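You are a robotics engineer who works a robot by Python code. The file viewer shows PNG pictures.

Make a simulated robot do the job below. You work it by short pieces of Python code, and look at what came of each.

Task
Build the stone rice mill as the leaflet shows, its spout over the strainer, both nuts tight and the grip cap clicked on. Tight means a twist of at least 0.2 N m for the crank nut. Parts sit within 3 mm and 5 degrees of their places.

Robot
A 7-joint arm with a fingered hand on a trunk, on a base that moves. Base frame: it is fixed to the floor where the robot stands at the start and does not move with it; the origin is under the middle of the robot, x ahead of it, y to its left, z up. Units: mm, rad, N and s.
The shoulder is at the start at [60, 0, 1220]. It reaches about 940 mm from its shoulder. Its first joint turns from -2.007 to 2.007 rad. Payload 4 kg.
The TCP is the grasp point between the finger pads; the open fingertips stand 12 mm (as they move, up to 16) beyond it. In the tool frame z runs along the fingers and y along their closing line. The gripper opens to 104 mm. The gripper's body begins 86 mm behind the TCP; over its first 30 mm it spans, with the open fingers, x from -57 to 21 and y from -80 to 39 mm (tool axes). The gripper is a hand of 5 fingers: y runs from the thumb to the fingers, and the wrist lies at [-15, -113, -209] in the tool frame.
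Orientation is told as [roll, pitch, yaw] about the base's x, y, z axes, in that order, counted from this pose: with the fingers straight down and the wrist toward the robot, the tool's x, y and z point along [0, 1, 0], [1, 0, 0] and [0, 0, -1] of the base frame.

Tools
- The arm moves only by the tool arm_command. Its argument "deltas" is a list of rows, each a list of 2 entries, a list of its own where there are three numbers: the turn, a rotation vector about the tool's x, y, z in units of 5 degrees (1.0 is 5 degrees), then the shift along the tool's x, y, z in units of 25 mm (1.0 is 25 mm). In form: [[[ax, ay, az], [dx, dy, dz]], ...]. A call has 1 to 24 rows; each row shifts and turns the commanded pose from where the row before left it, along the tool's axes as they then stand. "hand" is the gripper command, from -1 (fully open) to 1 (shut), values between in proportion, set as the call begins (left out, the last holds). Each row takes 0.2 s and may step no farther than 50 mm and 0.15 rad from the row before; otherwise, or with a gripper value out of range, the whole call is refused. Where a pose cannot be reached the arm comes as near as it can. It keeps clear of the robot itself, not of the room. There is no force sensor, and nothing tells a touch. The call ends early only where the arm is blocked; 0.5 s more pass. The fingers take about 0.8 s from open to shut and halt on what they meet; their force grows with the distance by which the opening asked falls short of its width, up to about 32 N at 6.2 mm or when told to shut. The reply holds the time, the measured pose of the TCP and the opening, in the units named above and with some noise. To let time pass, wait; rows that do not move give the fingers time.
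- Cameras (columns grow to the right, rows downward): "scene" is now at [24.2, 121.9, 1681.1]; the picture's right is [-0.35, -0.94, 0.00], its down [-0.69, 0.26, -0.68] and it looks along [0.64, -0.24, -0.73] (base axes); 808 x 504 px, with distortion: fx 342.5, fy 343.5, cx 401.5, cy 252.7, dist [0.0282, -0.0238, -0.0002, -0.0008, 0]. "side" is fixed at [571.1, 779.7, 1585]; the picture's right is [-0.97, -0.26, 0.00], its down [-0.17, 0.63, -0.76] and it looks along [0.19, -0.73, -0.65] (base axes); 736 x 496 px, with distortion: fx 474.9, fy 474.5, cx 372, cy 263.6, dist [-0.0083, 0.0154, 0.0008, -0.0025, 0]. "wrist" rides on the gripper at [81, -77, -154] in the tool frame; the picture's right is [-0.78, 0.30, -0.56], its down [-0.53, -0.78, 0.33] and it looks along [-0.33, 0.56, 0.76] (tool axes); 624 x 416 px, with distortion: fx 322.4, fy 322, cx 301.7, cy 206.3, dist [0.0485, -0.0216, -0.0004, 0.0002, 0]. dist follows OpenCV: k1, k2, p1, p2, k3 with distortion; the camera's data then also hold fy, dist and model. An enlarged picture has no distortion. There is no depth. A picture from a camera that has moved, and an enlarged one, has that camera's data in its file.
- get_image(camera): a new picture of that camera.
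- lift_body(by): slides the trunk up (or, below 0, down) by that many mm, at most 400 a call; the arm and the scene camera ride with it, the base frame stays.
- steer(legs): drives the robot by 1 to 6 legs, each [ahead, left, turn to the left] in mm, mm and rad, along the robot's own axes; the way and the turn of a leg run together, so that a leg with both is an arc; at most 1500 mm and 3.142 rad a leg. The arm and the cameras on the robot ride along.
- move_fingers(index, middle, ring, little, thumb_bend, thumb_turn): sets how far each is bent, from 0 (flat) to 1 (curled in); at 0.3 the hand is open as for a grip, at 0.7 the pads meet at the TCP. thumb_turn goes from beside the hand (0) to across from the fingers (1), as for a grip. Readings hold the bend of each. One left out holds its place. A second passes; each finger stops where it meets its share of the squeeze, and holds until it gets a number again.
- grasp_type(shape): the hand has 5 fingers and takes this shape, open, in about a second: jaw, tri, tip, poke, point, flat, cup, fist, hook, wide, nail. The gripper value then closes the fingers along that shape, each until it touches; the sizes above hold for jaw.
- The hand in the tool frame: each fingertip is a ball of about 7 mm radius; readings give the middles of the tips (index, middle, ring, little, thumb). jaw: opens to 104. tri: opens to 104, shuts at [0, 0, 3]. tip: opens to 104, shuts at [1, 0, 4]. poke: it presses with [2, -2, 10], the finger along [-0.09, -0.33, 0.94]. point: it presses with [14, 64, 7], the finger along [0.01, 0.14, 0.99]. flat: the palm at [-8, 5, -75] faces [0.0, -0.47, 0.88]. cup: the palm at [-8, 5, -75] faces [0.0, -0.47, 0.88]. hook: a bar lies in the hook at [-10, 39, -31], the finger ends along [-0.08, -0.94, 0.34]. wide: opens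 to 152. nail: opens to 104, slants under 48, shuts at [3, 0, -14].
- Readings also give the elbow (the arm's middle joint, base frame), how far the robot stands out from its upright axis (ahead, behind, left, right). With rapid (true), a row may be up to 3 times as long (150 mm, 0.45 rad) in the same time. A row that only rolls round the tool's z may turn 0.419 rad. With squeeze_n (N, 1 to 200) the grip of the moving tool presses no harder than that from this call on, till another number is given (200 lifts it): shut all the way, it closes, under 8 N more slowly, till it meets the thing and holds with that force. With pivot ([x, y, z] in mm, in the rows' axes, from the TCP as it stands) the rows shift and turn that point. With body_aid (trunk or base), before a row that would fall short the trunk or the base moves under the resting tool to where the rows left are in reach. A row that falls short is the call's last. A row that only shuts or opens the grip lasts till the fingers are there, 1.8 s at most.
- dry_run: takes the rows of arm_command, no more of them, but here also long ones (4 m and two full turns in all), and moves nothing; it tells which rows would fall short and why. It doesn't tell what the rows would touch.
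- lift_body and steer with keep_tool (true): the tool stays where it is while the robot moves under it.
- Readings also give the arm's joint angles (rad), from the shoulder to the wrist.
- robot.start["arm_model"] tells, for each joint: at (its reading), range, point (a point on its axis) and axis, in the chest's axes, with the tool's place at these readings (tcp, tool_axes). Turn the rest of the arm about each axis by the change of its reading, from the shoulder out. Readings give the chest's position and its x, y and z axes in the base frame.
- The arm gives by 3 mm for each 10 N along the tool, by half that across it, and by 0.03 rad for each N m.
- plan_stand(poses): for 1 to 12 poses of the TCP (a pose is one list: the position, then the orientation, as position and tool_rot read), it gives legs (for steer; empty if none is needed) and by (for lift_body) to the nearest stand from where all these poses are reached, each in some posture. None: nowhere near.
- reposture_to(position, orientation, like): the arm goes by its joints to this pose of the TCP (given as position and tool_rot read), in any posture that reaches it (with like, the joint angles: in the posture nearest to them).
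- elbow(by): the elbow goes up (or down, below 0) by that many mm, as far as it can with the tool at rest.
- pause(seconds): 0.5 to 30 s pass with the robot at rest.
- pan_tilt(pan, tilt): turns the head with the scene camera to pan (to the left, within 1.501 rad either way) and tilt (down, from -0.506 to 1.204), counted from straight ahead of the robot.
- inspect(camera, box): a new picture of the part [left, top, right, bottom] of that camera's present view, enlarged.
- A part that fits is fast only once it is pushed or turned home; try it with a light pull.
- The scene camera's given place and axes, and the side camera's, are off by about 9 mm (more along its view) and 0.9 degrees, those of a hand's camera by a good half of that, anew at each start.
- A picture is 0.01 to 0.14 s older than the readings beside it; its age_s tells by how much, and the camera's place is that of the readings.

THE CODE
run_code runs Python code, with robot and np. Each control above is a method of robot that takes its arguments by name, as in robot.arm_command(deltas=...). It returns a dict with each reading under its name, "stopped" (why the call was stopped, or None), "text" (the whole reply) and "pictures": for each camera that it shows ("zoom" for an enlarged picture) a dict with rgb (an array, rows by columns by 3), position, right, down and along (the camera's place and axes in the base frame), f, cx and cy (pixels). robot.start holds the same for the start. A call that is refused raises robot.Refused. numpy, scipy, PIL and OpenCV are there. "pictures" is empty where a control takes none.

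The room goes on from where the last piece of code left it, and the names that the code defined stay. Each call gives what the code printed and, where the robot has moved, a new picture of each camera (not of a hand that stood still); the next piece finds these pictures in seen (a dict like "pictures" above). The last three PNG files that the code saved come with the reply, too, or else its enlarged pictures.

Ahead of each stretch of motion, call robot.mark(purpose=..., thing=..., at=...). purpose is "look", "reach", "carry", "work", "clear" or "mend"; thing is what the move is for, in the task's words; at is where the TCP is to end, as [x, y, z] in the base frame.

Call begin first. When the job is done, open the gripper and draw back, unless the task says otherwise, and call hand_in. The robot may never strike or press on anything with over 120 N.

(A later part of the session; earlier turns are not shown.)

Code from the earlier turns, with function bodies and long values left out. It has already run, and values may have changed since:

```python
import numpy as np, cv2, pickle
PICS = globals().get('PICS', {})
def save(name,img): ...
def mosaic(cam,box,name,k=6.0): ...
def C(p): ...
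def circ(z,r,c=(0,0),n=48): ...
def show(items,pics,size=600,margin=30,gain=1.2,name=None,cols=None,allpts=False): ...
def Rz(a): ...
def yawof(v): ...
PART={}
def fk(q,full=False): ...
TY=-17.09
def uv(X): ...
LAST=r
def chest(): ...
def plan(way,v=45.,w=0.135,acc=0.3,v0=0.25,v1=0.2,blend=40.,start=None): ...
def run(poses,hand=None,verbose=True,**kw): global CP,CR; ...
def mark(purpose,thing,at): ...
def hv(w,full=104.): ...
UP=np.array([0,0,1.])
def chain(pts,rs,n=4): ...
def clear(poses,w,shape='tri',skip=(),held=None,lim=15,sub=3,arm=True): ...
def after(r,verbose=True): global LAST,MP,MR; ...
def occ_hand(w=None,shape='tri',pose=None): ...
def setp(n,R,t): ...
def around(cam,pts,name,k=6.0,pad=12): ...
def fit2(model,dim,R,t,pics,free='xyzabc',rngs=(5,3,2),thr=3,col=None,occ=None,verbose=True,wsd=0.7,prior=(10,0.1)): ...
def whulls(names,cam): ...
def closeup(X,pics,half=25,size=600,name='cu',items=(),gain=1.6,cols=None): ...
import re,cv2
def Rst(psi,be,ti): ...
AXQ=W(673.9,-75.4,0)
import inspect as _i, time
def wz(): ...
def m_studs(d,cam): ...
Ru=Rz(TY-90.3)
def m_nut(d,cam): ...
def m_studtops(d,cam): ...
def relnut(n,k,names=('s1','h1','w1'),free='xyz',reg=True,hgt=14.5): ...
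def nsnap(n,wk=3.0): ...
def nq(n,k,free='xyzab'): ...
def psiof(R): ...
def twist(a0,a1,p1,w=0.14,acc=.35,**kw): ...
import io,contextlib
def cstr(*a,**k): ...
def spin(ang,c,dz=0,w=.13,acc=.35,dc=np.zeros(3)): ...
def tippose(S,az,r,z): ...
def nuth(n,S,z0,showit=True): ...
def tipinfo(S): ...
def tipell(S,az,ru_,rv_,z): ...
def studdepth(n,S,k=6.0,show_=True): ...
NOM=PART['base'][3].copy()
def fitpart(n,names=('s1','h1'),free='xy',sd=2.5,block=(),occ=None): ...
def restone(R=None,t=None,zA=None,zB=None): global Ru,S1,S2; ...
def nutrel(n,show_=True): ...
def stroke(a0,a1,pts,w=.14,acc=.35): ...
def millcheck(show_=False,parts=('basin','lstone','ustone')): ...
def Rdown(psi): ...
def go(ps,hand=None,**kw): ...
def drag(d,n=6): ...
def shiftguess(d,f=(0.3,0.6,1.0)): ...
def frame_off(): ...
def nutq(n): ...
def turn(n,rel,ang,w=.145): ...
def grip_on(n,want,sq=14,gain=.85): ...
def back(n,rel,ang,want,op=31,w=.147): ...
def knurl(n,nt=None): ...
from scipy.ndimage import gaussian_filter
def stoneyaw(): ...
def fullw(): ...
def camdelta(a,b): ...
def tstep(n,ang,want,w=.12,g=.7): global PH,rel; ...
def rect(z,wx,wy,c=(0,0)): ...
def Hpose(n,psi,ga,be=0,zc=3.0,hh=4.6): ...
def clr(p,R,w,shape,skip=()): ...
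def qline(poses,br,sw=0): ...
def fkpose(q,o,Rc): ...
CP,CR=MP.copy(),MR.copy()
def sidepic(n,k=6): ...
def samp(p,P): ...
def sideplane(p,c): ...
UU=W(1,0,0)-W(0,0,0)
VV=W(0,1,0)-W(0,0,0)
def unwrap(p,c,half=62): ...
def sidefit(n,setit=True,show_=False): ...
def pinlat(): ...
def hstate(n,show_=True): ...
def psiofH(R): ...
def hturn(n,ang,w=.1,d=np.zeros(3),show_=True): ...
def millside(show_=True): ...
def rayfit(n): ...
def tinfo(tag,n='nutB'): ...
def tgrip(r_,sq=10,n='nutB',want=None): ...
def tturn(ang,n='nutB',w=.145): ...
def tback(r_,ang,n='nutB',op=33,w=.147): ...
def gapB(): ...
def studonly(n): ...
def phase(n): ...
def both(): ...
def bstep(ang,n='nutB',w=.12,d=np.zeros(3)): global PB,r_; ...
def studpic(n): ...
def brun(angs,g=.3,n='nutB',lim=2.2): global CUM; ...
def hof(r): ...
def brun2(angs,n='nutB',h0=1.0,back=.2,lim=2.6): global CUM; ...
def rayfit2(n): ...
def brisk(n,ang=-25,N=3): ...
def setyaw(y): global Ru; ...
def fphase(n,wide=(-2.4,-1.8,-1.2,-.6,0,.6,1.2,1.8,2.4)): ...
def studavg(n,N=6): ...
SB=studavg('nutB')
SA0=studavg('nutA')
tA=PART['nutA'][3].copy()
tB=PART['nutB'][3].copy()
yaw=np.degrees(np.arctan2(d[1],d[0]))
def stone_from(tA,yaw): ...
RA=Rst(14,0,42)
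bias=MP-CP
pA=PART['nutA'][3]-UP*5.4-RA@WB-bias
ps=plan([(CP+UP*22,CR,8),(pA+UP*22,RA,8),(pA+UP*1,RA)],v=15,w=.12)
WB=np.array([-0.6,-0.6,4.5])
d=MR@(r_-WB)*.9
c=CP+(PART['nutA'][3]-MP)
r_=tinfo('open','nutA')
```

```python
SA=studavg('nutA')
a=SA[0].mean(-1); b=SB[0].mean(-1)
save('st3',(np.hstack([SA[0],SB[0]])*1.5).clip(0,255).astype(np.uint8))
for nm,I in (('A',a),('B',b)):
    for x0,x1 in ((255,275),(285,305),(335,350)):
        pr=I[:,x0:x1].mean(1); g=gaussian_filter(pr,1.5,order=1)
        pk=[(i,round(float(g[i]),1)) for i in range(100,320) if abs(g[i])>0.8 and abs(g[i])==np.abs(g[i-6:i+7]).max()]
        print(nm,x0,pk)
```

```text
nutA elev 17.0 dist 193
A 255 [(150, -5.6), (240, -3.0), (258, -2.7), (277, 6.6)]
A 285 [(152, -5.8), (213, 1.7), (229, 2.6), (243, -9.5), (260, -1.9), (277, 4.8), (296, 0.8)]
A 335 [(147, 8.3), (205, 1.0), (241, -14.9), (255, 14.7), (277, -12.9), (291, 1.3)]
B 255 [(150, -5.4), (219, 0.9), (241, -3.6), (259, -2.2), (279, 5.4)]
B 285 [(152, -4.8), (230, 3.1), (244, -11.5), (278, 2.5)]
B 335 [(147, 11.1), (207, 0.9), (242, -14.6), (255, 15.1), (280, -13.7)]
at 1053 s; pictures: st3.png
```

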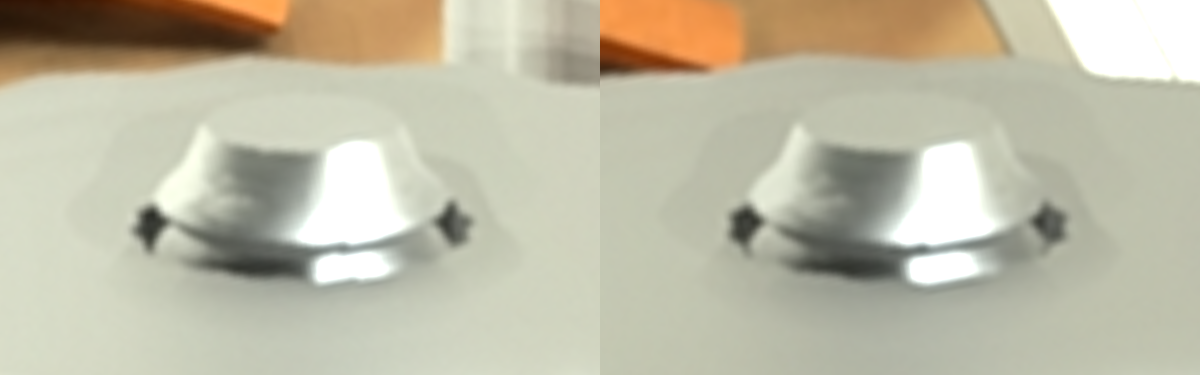

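```python
def occ_all(shape='tip'):
    oc=occ_hand(shape=shape); o,Rc=chest(); J=fk(np.array(LAST['joint angles']),True)[2]@Rc.T+o
    cam=np.array(chain([MP+MR@[-15,-70,-160],MP+MR@[88,-87,-167]],[16,26],6))
    return np.vstack([oc,cam,np.array(chain([J[5],J[3],J[1]],[52,66,70],14))])
def millsw(show_=False,wrist=True):
    millside(False); oc=occ_all()
    for n in ('basin','lstone','ustone'): fitpart(n,names=('s1',),free='xy' if n=='lstone' else 'xyc',sd=2.0,occ=oc)
    keep={n:PART[n] for n in ('basin','lstone','ustone')}
    if wrist:
        mosaic('wrist',[0,0,340,416],'w1',k=2.5); print('hand camera:')
        for n in ('basin','lstone','ustone'): fitpart(n,names=('w1',),free='xy' if n=='lstone' else 'xyc',sd=2.0,occ=occ_hand(shape='tip'))
        if show_: show([PART[n] for n in keep],['w1'],900,name='mw%d'%int(time.time()%100000),margin=10,gain=1.3)
        for n in keep: setp(n,keep[n][2],keep[n][3])
    restone(zA=27,zB=27)
    if show_: save('ms%d'%int(time.time()%100000),closeup(AXQ+UP*1060,['s1'],130,900,None,['ustone','lstone','basin'],gain=1.4))
millsw(True)
```

```text
basin [  0.4   2.3 996.5] yaw -89.1 lean [0. 0.]  [(286, 0.28)] cam shifts [[0.8, -2.2, -1.3]]
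lstone [   1.     0.7 1043.9] yaw 17.1 lean [0. 0.]  [(109, 0.44)] cam shifts [[3.2, -9.0, -5.0]]
ustone [   0.4    3.1 1095. ] yaw -97.1 lean [0. 0.]  [(97, 0.26)] cam shifts [[1.2, -3.2, -1.6]]
hand camera:
basin [ -0.2   2.  996.5] yaw -89.2 lean [0. 0.]  [(185, 0.3)] cam shifts [[-0.2, 0.9, 1.0]]
lstone [  -0.4    3.2 1043.9] yaw 17.1 lean [0. 0.]  [(94, 0.41)] cam shifts [[-0.1, 0.4, 0.3]]
ustone [  -0.3    3.7 1095. ] yaw -97.7 lean [0. 0.]  [(139, 0.38)] cam shifts [[-0.4, 1.5, 0.8]]
at 1053 s; pictures: mw70748.png, ms70748.png
```

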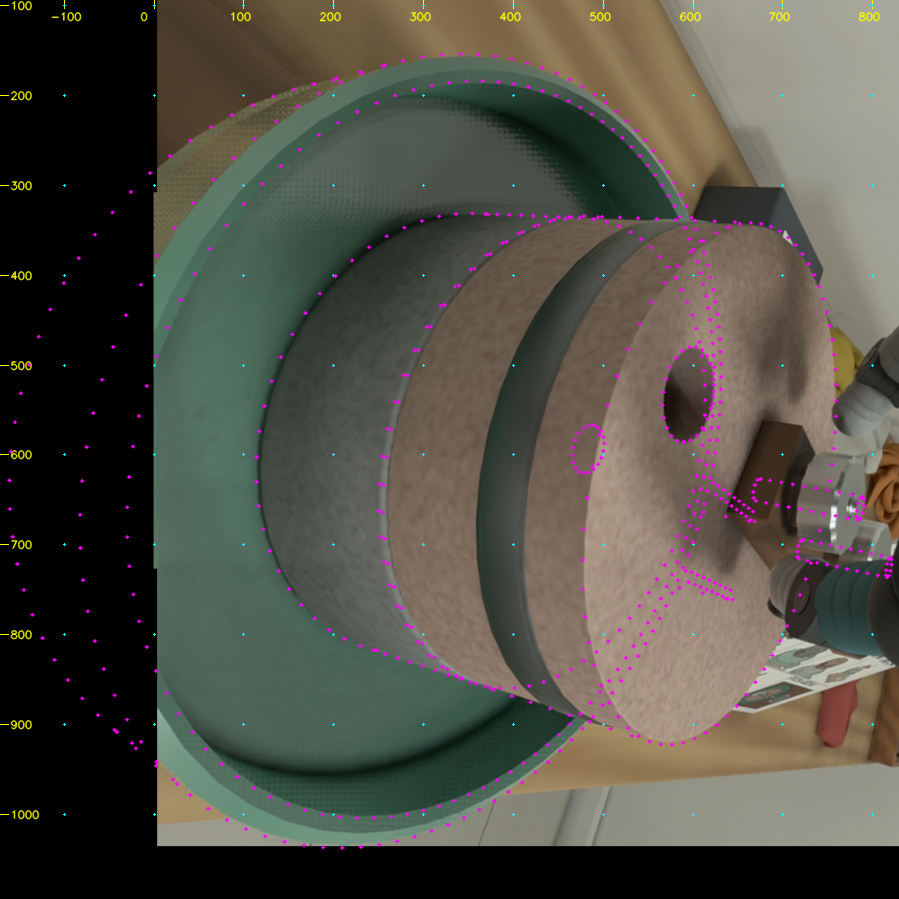

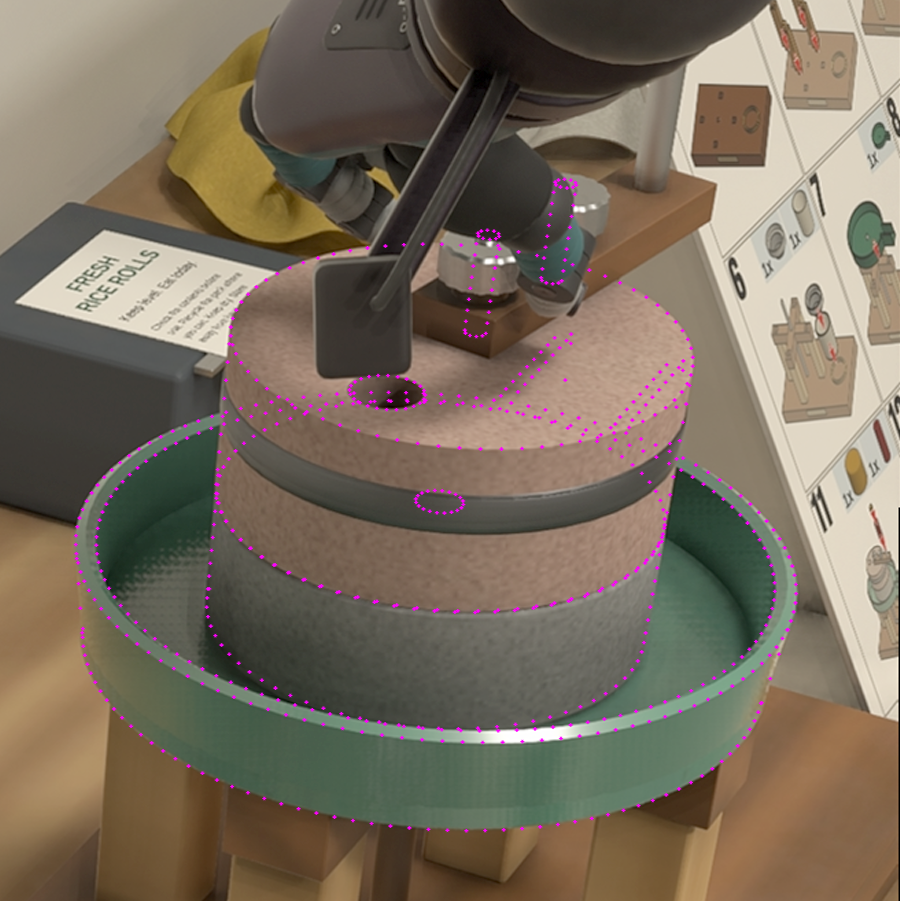

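```python
def quick():
    millside(False); oc=occ_all(); out=[]
    for n in ('basin','lstone','ustone'):
        with contextlib.redirect_stdout(io.StringIO()): fitpart(n,names=('s1',),free='xy' if n=='lstone' else 'xyc',sd=2.0,occ=oc)
        out.append('%s %s'%(n,uv(PART[n][3]-NOM)[:2].round(1)))
    n='beamF'; Ra,ta=PART[n][2:]; oc2=whulls(['basin','lstone'],C('s1')['position'])
    with contextlib.redirect_stdout(io.StringIO()): d,R,t=fit2(PART[n][0],PART[n][1],Ra,ta,['s1'],'xy',rngs=(4,3,2),occ=oc2)
    print('; '.join(out),'yaw %.1f'%((yawof(PART['ustone'][2])[0]-TY+180)%360-180),'beamF',uv(t-ta)[:2].round(1),'hand',uv(MP-NOM).round(1),'w',LAST['gripper_width']); restone(zA=27,zB=27)
quick()
mark('mend','upper stone',CP-VV*8)
d=MR@np.array([0,-2.0,0]); run([(CP+d,CR)]*2,hand=1.0,squeeze_n=16,verbose=False); quick()
dirn=-VV*.97-UU*.24
run([(CP+dirn*s,CR) for s in (1.5,3,4.5,6)],verbose=False); quick(); print(LAST['fingertips'])
```

```text
basin [0.4 2.4]; lstone [1.  0.7]; ustone [0.3 3.2] yaw -97.2 beamF [1.3 0.2] hand [   2.8   -2.6 1117.6] w 34.4
basin [0.4 2.4]; lstone [1.  0.8]; ustone [0.4 3.1] yaw -97.1 beamF [ 1.4 -0.9] hand [   1.6   -2.1 1118. ] w 20.2
basin [0.4 2.3]; lstone [1.  0.6]; ustone [0.3 2.9] yaw -97.6 beamF [ 1.4 -1.1] hand [   0.3   -2.9 1118.4] w 18.4
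[[-0.2, 15.7, 4.2], [-7.3, -3.1, -58.6], [-25.2, -4.7, -65.1], [-35.9, -5.4, -69.6], [-0.3, -18.2, 3.0]]
at 1056 s; pictures: scene, wrist, side, 6385_zoom.png, 6386_zoom.png, 6387_zoom.png
```

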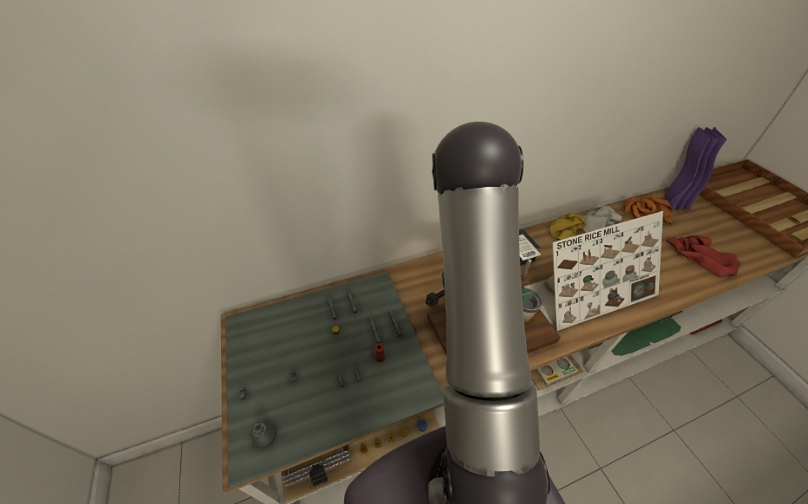

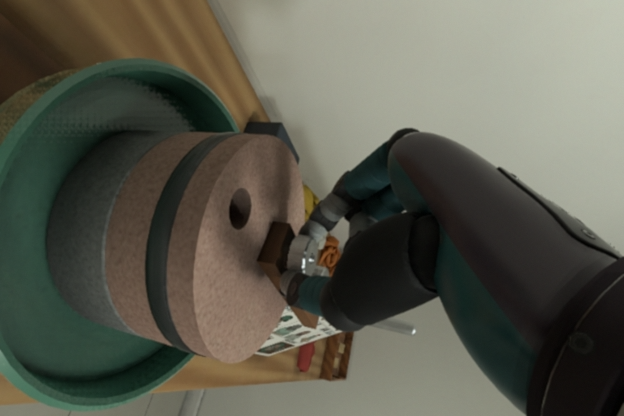

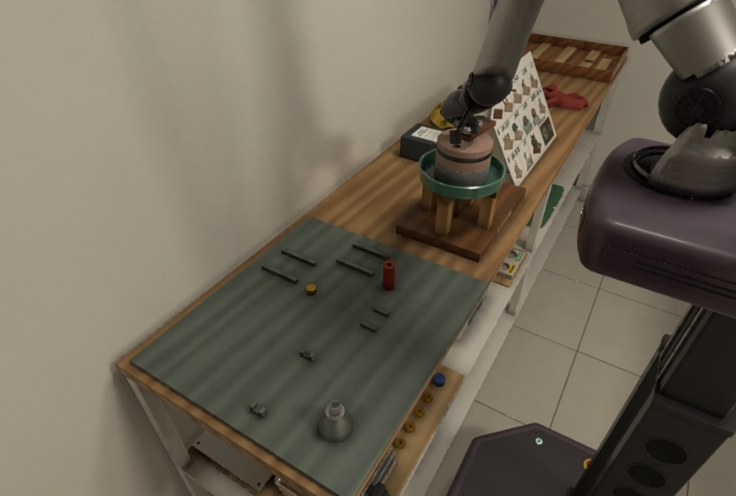

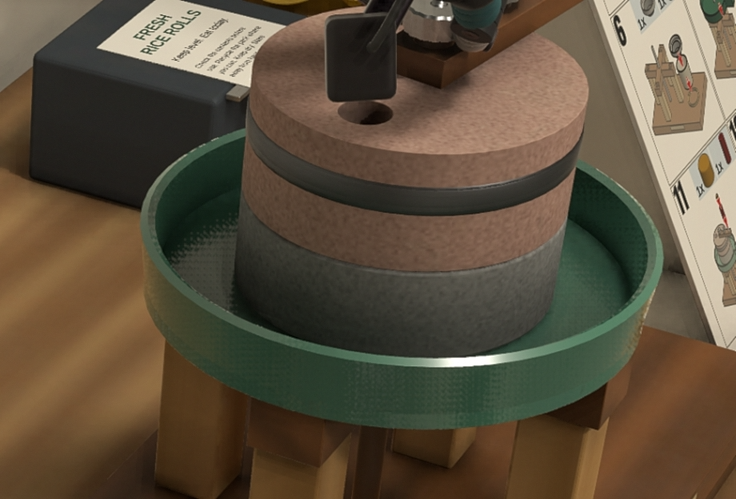

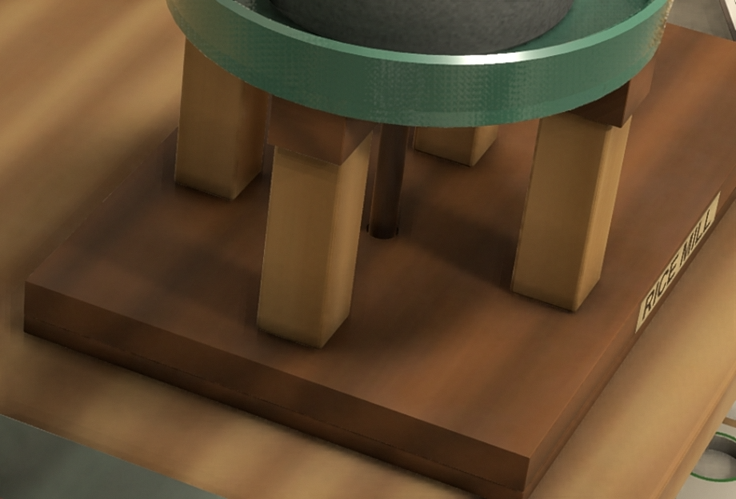

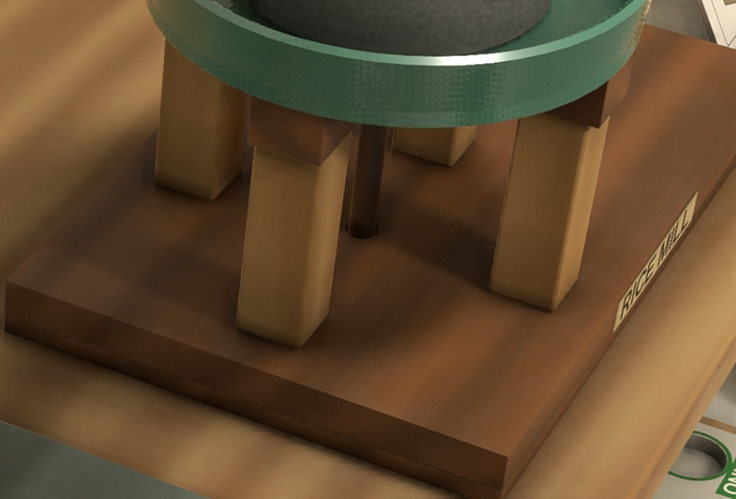

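```python
for i in range(3):
    run([(CP+dirn*s,CR) for s in (1.5,3)],verbose=False); quick(); print(LAST['fingertips'][0],LAST['fingertips'][4],uv(MP-CP))
    if uv(PART['ustone'][3]-NOM)[1]<0.5 or LAST['gripper_width']<15: break
```

```text
basin [0.4 2.1]; lstone [1.1 0.1]; ustone [-0.  2.] yaw -98.2 beamF [ 1.5 -1.3] hand [  -0.5   -5.6 1118.9] w 18.5
[-0.2, 15.7, 4.2] [1.0, -18.1, 3.0] [3.08 6.05 0.31]
basin [0.3 1.7]; lstone [ 1.2 -1. ]; ustone [-0.4  0.8] yaw -99.2 beamF [ 1.5 -1.6] hand [  -1.2   -6.4 1119.3] w 18.5
[-0.2, 15.7, 4.2] [1.0, -18.1, 3.0] [3.1  8.19 0.78]
basin [0.3 2.2]; lstone [0.5 1.8]; ustone [-0.8  5. ] yaw -99.6 beamF [ 1.4 -0.7] hand [  -7.4  -21.5 1119.7] w 13.8
[2.5, 3.9, 1.0] [-1.0, -6.0, 0.2] [-2.39 -4.    1.11]
at 1058 s; pictures: scene, wrist, side, 6413_zoom.png, 6414_zoom.png, 6415_zoom.png
```

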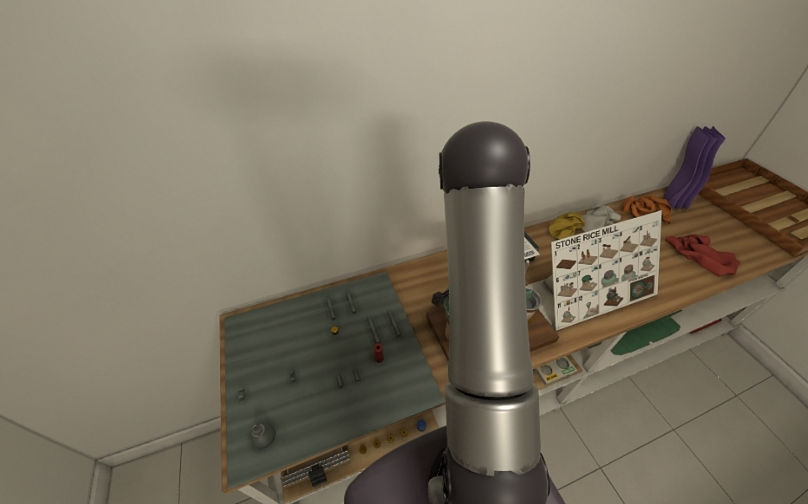

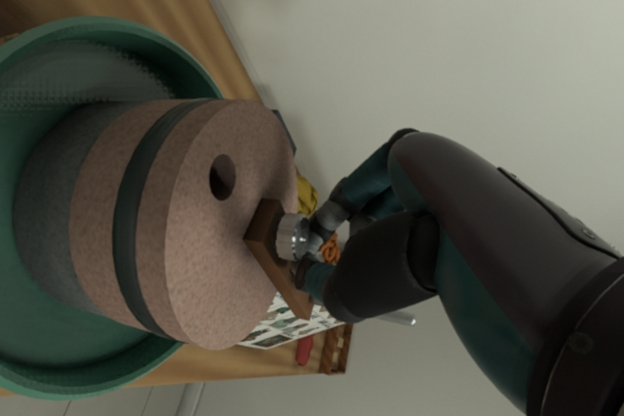

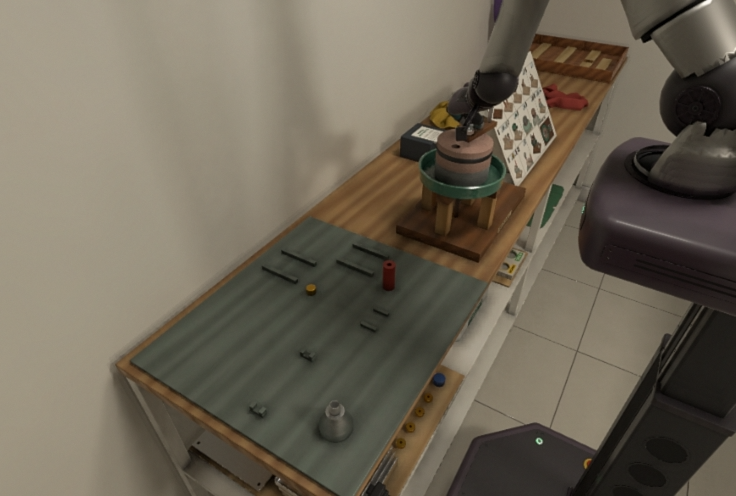

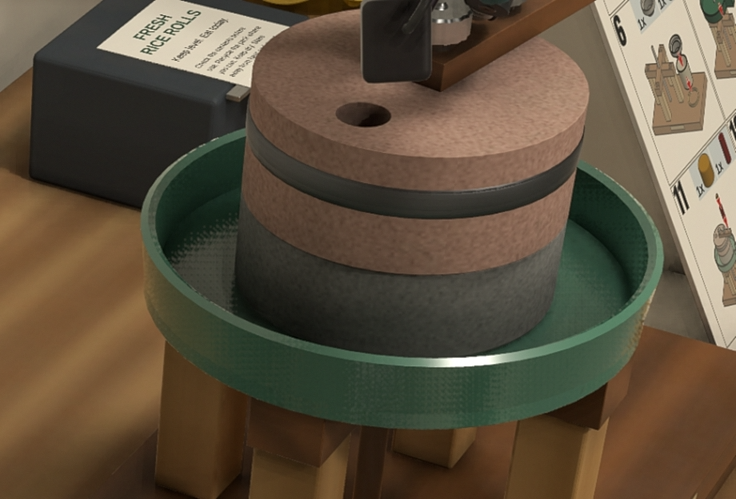

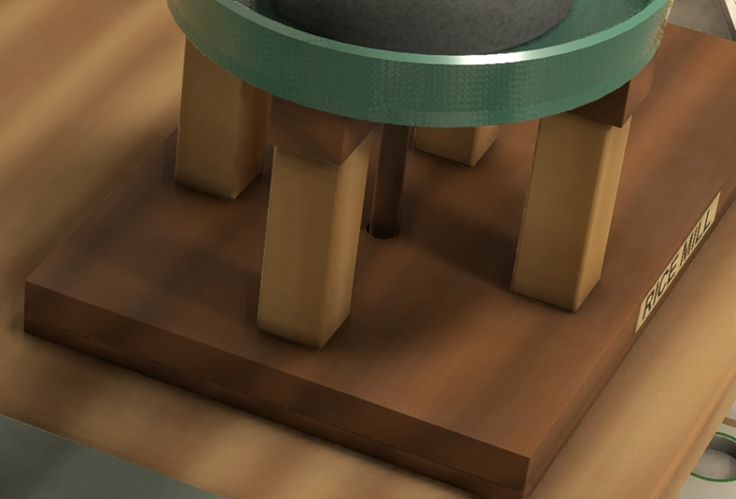

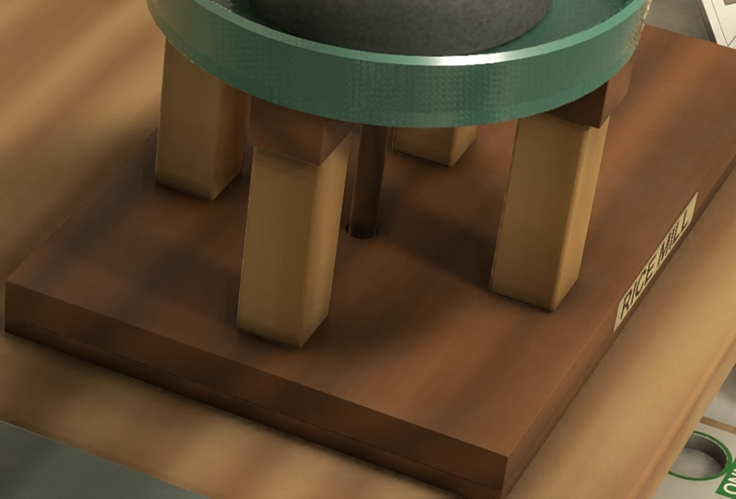

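```python
run([(CP,CR)],hand=hv(40,102),verbose=False); quick()
ctr=PART['ustone'][3].copy(); print(uv(ctr-NOM))
# nudge pose: closed tips on the stone's wall, pushing toward -v (slightly -u)
def nudgepose(ctr,az,z,r,gap,ga=42):
    f=Rz(TY+az)@[1,0,0]; R=Rst(az+90,0,ga); b=ctr-f*(r+7+gap); b[2]=z; return b-R@[0,0,3.3],R,f
pN,RN,fN=nudgepose(ctr,-93,1082,64.5,6); bias=MP-CP; print(uv(bias))
ps=plan([(CP+UP*22,CR,8),(pN+UP*55-fN*5,RN,20),(pN-bias,RN)],v=22,w=.12)
clear([(p+bias,R) for p,R in ps],40,'tip',lim=9); clear([(p+bias,R) for p,R in ps[3:]],0,'tip',lim=9)
```

```text
basin [0.3 2.1]; lstone [0.6 1.6]; ustone [-0.7  4.9] yaw -98.1 beamF [ 1.3 -0.4] hand [  -3.8  -14.6 1119.7] w 43.3
[  -0.71    4.92 1095.  ]
[1.23 2.86 1.18]
clear: all > 9 of 10
clear: ustone/thumb 5.1@6, ustone/index 6.4@6 of 7
at 1059 s; pictures: scene, wrist, side, 6423_zoom.png, 6424_zoom.png, 6425_zoom.png
```

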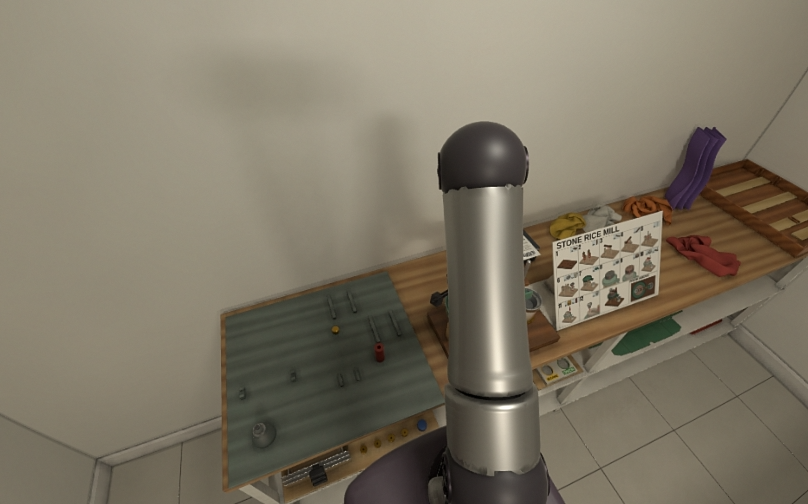

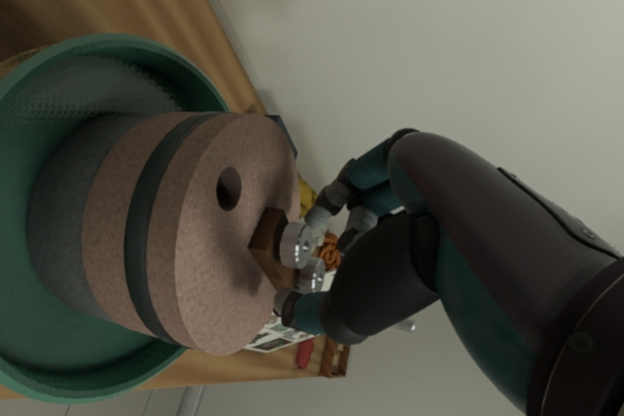

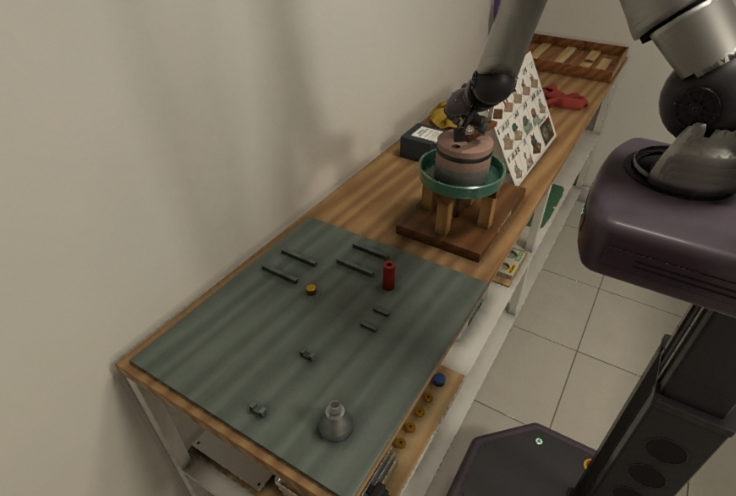

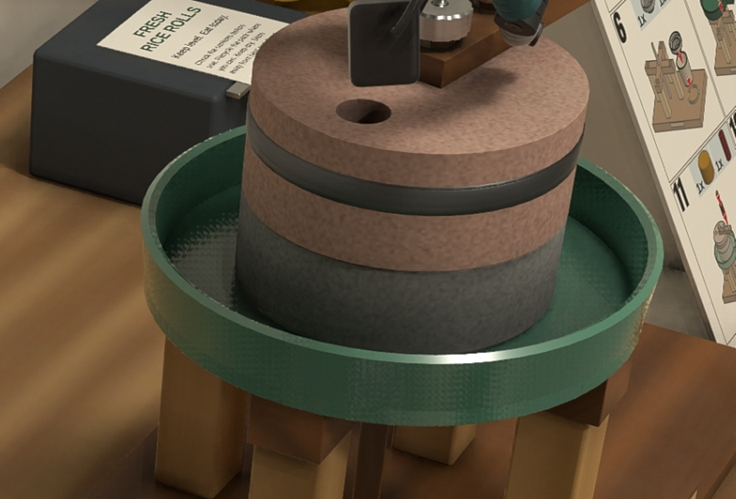

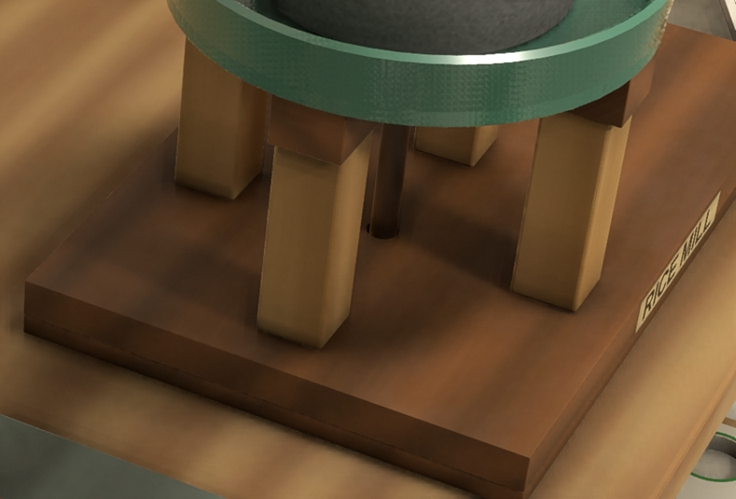

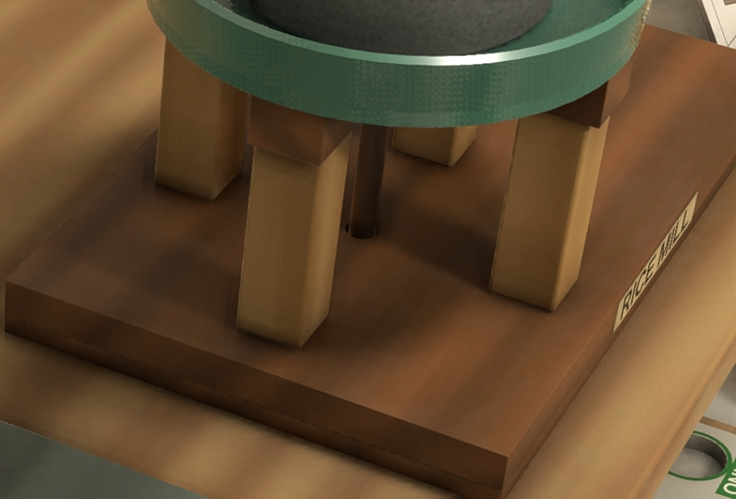

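```python
mark('mend','upper stone',pN)
go(plan([(CP+UP*24-fN*4,CR)],v=14,v1=.6),verbose=False)
ps=plan([(pN+UP*55-fN*5,RN,22),(pN-bias*.5,RN)],v=24,w=.12,v0=.6); clear(ps,0,'tip',lim=6)
go(ps,hand=1.0,squeeze_n=16); print(LAST['fingertips']); quick()
```

```text
clear: ustone/thumb 3.7@7, ustone/index 4.9@7 of 8
t 1063.4 stopped None | tcp [ 675.4   10.6 1085.6] err [-1.2  3.   1.8] [-0.9  2.6  3.7] rot [-0.09  0.02  0.35] | w 0.0 q [ 0.17  0.86 -0.06  2.15  0.62 -0.8  -1.04] cz 1370.5
[[2.0, 2.8, 3.9], [-8.4, -2.7, -52.9], [-24.7, -5.1, -60.9], [-37.8, -6.9, -67.5], [-1.1, -4.4, 2.5]]
basin [0.2 2.2]; lstone [0.5 1.6]; ustone [-0.8  5. ] yaw -98.2 beamF [ 1.3 -0.5] hand [   1.6   86.1 1085.6] w 0.0
at 1065 s; pictures: scene, wrist, side, 6437_zoom.png, 6438_zoom.png, 6439_zoom.png
```

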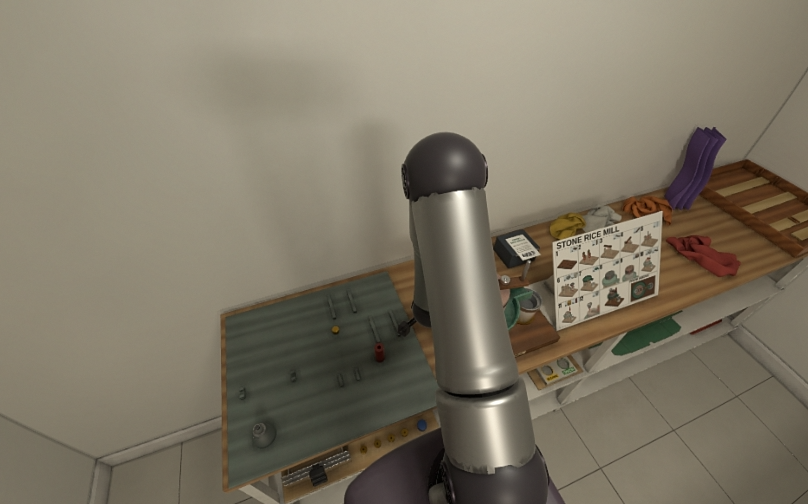

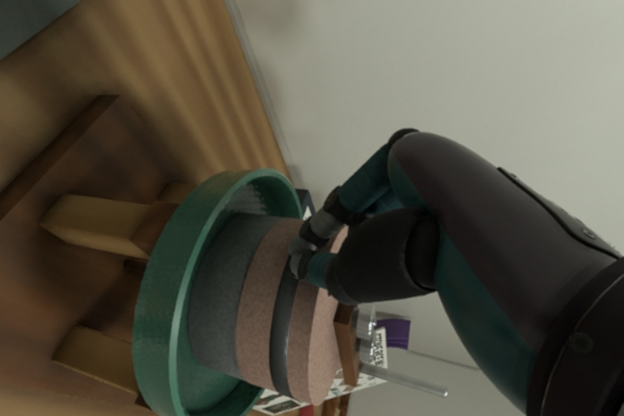

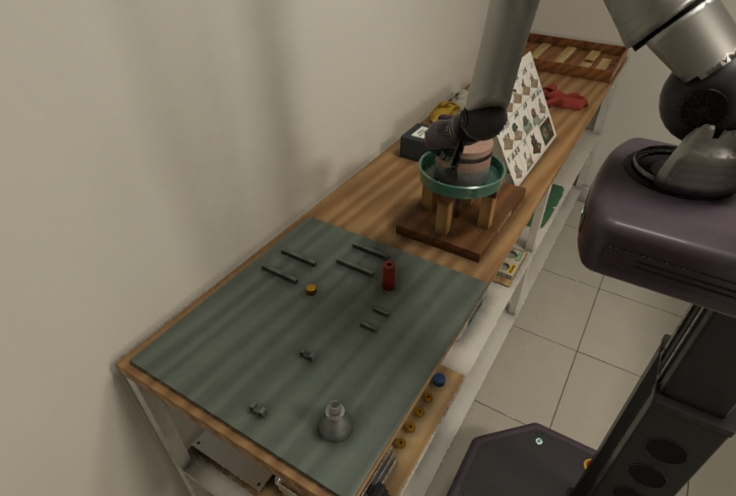

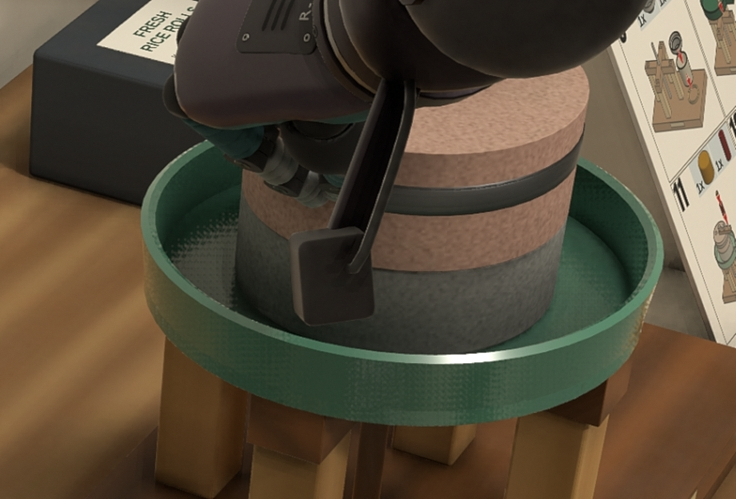

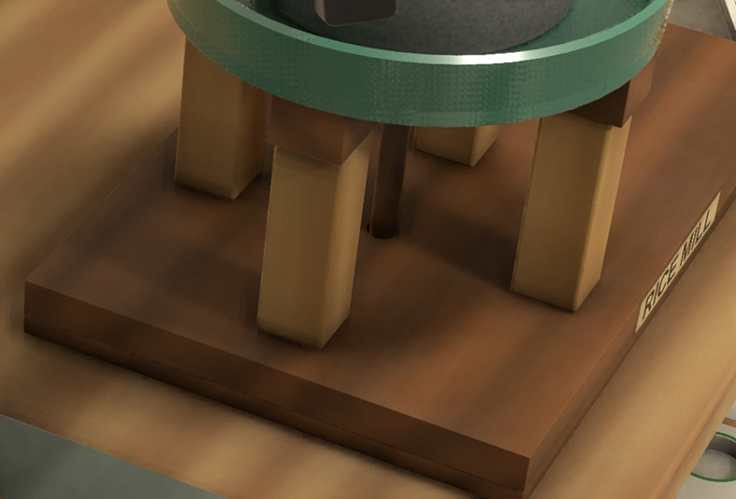

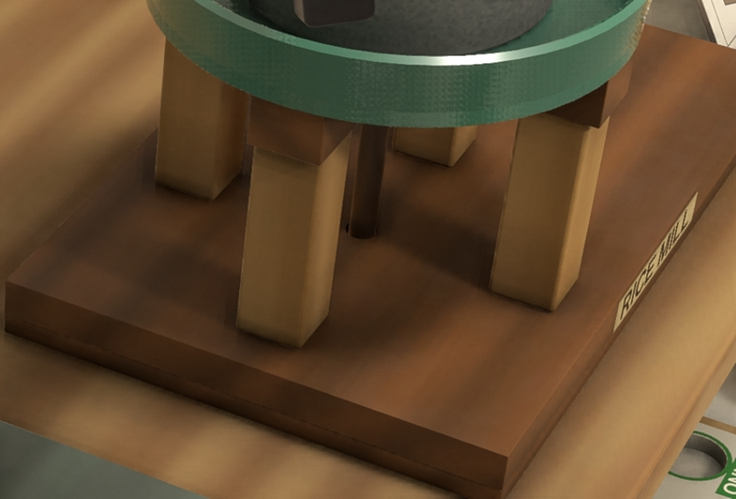

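```python
dirn=-VV
run([(CP+dirn*s-UU*.5*min(1,s/8),CR) for s in (4,8,11,13,15)],verbose=False); quick(); print(uv(MP-CP))
for i in range(4):
    v=uv(PART['ustone'][3]-NOM)[1]
    if v<-1.5: break
    st=min(3.,max(1.5,v+2.5)); run([(CP+dirn*s,CR) for s in (st/2,st)],verbose=False); quick(); print(uv(MP-CP),LAST['fingertips'][0],LAST['fingertips'][4])
```

```text
basin [0.5 0.4]; lstone [ 1.1 -1.5]; ustone [-0.3 -0.8] yaw -98.1 beamF [ 1.5 -0.8] hand [   3.5   74.  1085.9] w 0.0
[1.11 5.9  2.01]
basin [ 0.5 -0.4]; lstone [ 1.4 -3. ]; ustone [-0.2 -1.8] yaw -97.8 beamF [ 1.7 -2.7] hand [   3.6   72.6 1086.6] w 0.0
[1.26 6.25 2.76] [1.7, 2.9, 4.1] [0.5, -3.8, 3.7]
at 1068 s; pictures: scene, wrist, side, 6456_zoom.png, 6457_zoom.png, 6458_zoom.png
```

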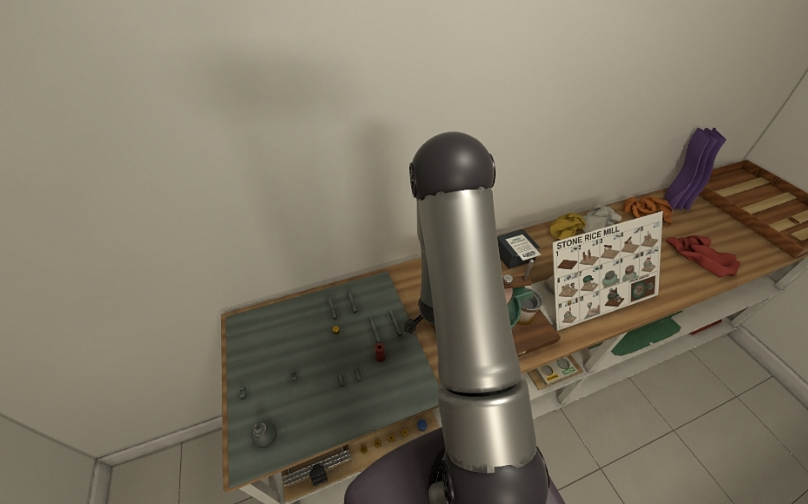

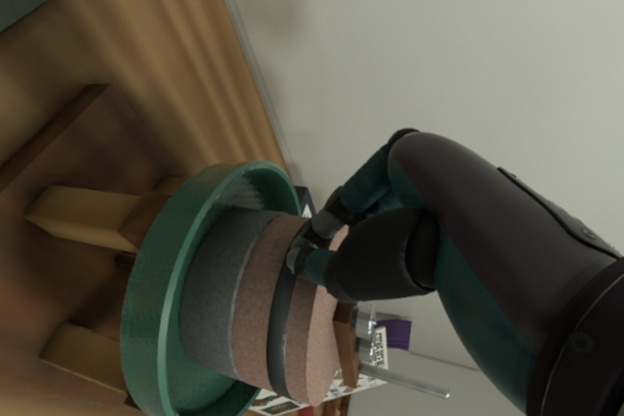

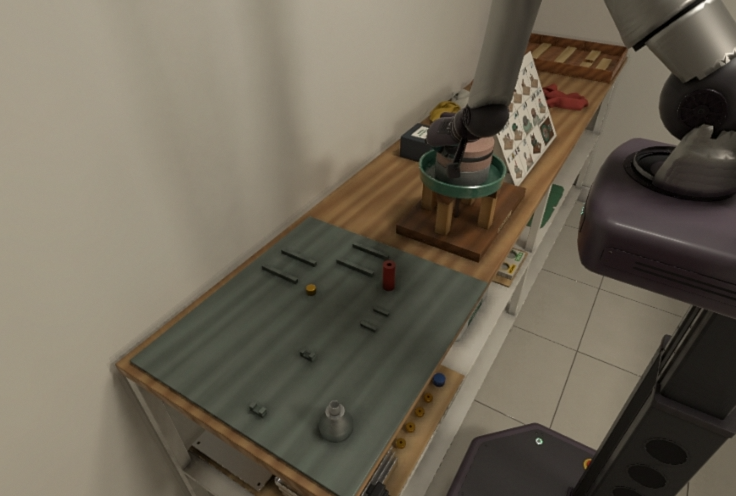

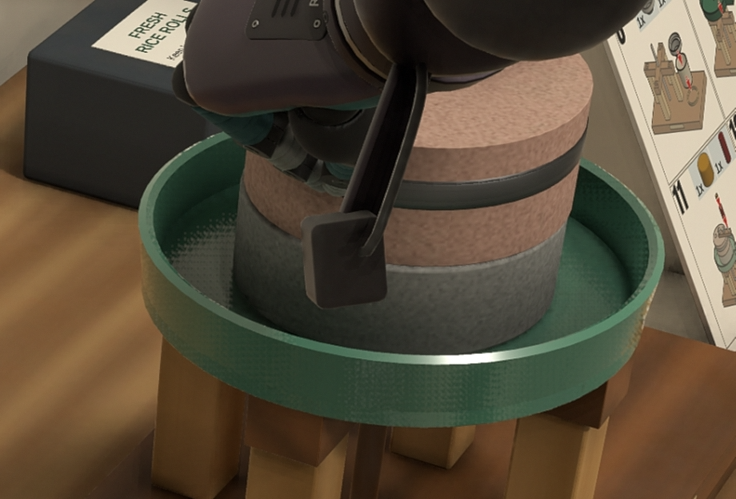

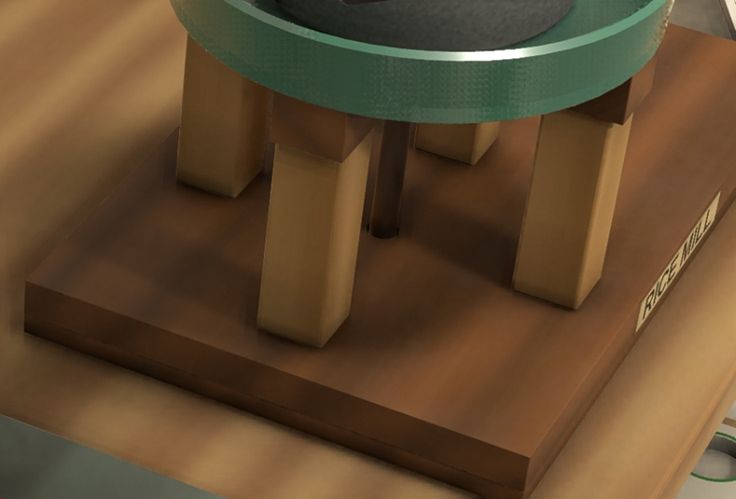

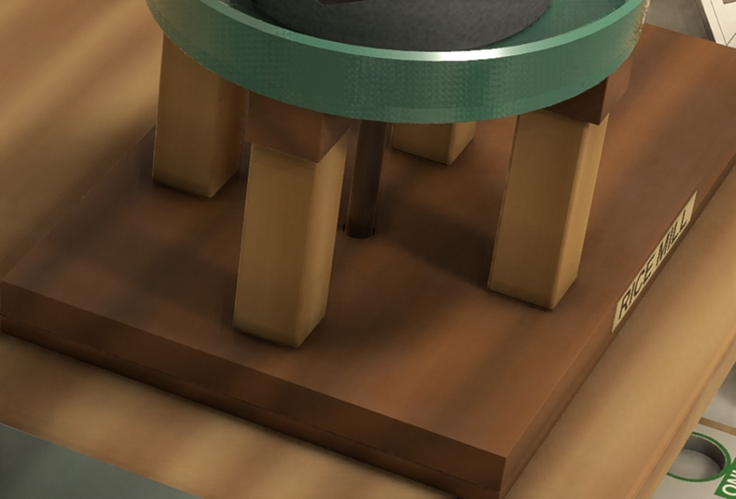

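```python
run([(CP-dirn*s,CR) for s in (3,7,11)],verbose=False); quick(); millsw(True)
```

```text
basin [0.5 0.2]; lstone [0.2 1. ]; ustone [-0.3 -1.2] yaw -97.6 beamF [ 1.6 -1.8] hand [   2.8   78.  1083. ] w 0.0
basin [  0.5   0.2 996.5] yaw -90.7 lean [0. 0.]  [(222, 0.25)] cam shifts [[0.7, -1.9, -1.1]]
lstone [   0.2    1.  1043.9] yaw 17.1 lean [0. 0.]  [(65, 0.3)] cam shifts [[1.9, -5.4, -3.0]]
ustone [  -0.3   -1.2 1095. ] yaw -97.7 lean [0. 0.]  [(37, 0.27)] cam shifts [[0.9, -2.5, -1.2]]
hand camera:
basin [ -0.9   2.3 996.5] yaw -91.9 lean [0. 0.]  [(204, 0.36)] cam shifts [[-0.9, 2.9, 1.8]]
lstone [  -1.5    3.9 1043.9] yaw 17.1 lean [0. 0.]  [(96, 0.35)] cam shifts [[-0.7, 2.2, 1.0]]
ustone [  -2.3    4.2 1095. ] yaw -98.0 lean [0. 0.]  [(69, 0.39)] cam shifts [[-1.4, 4.6, 1.3]]
at 1070 s; pictures: scene, wrist, side, mw71048.png, ms71048.png
```

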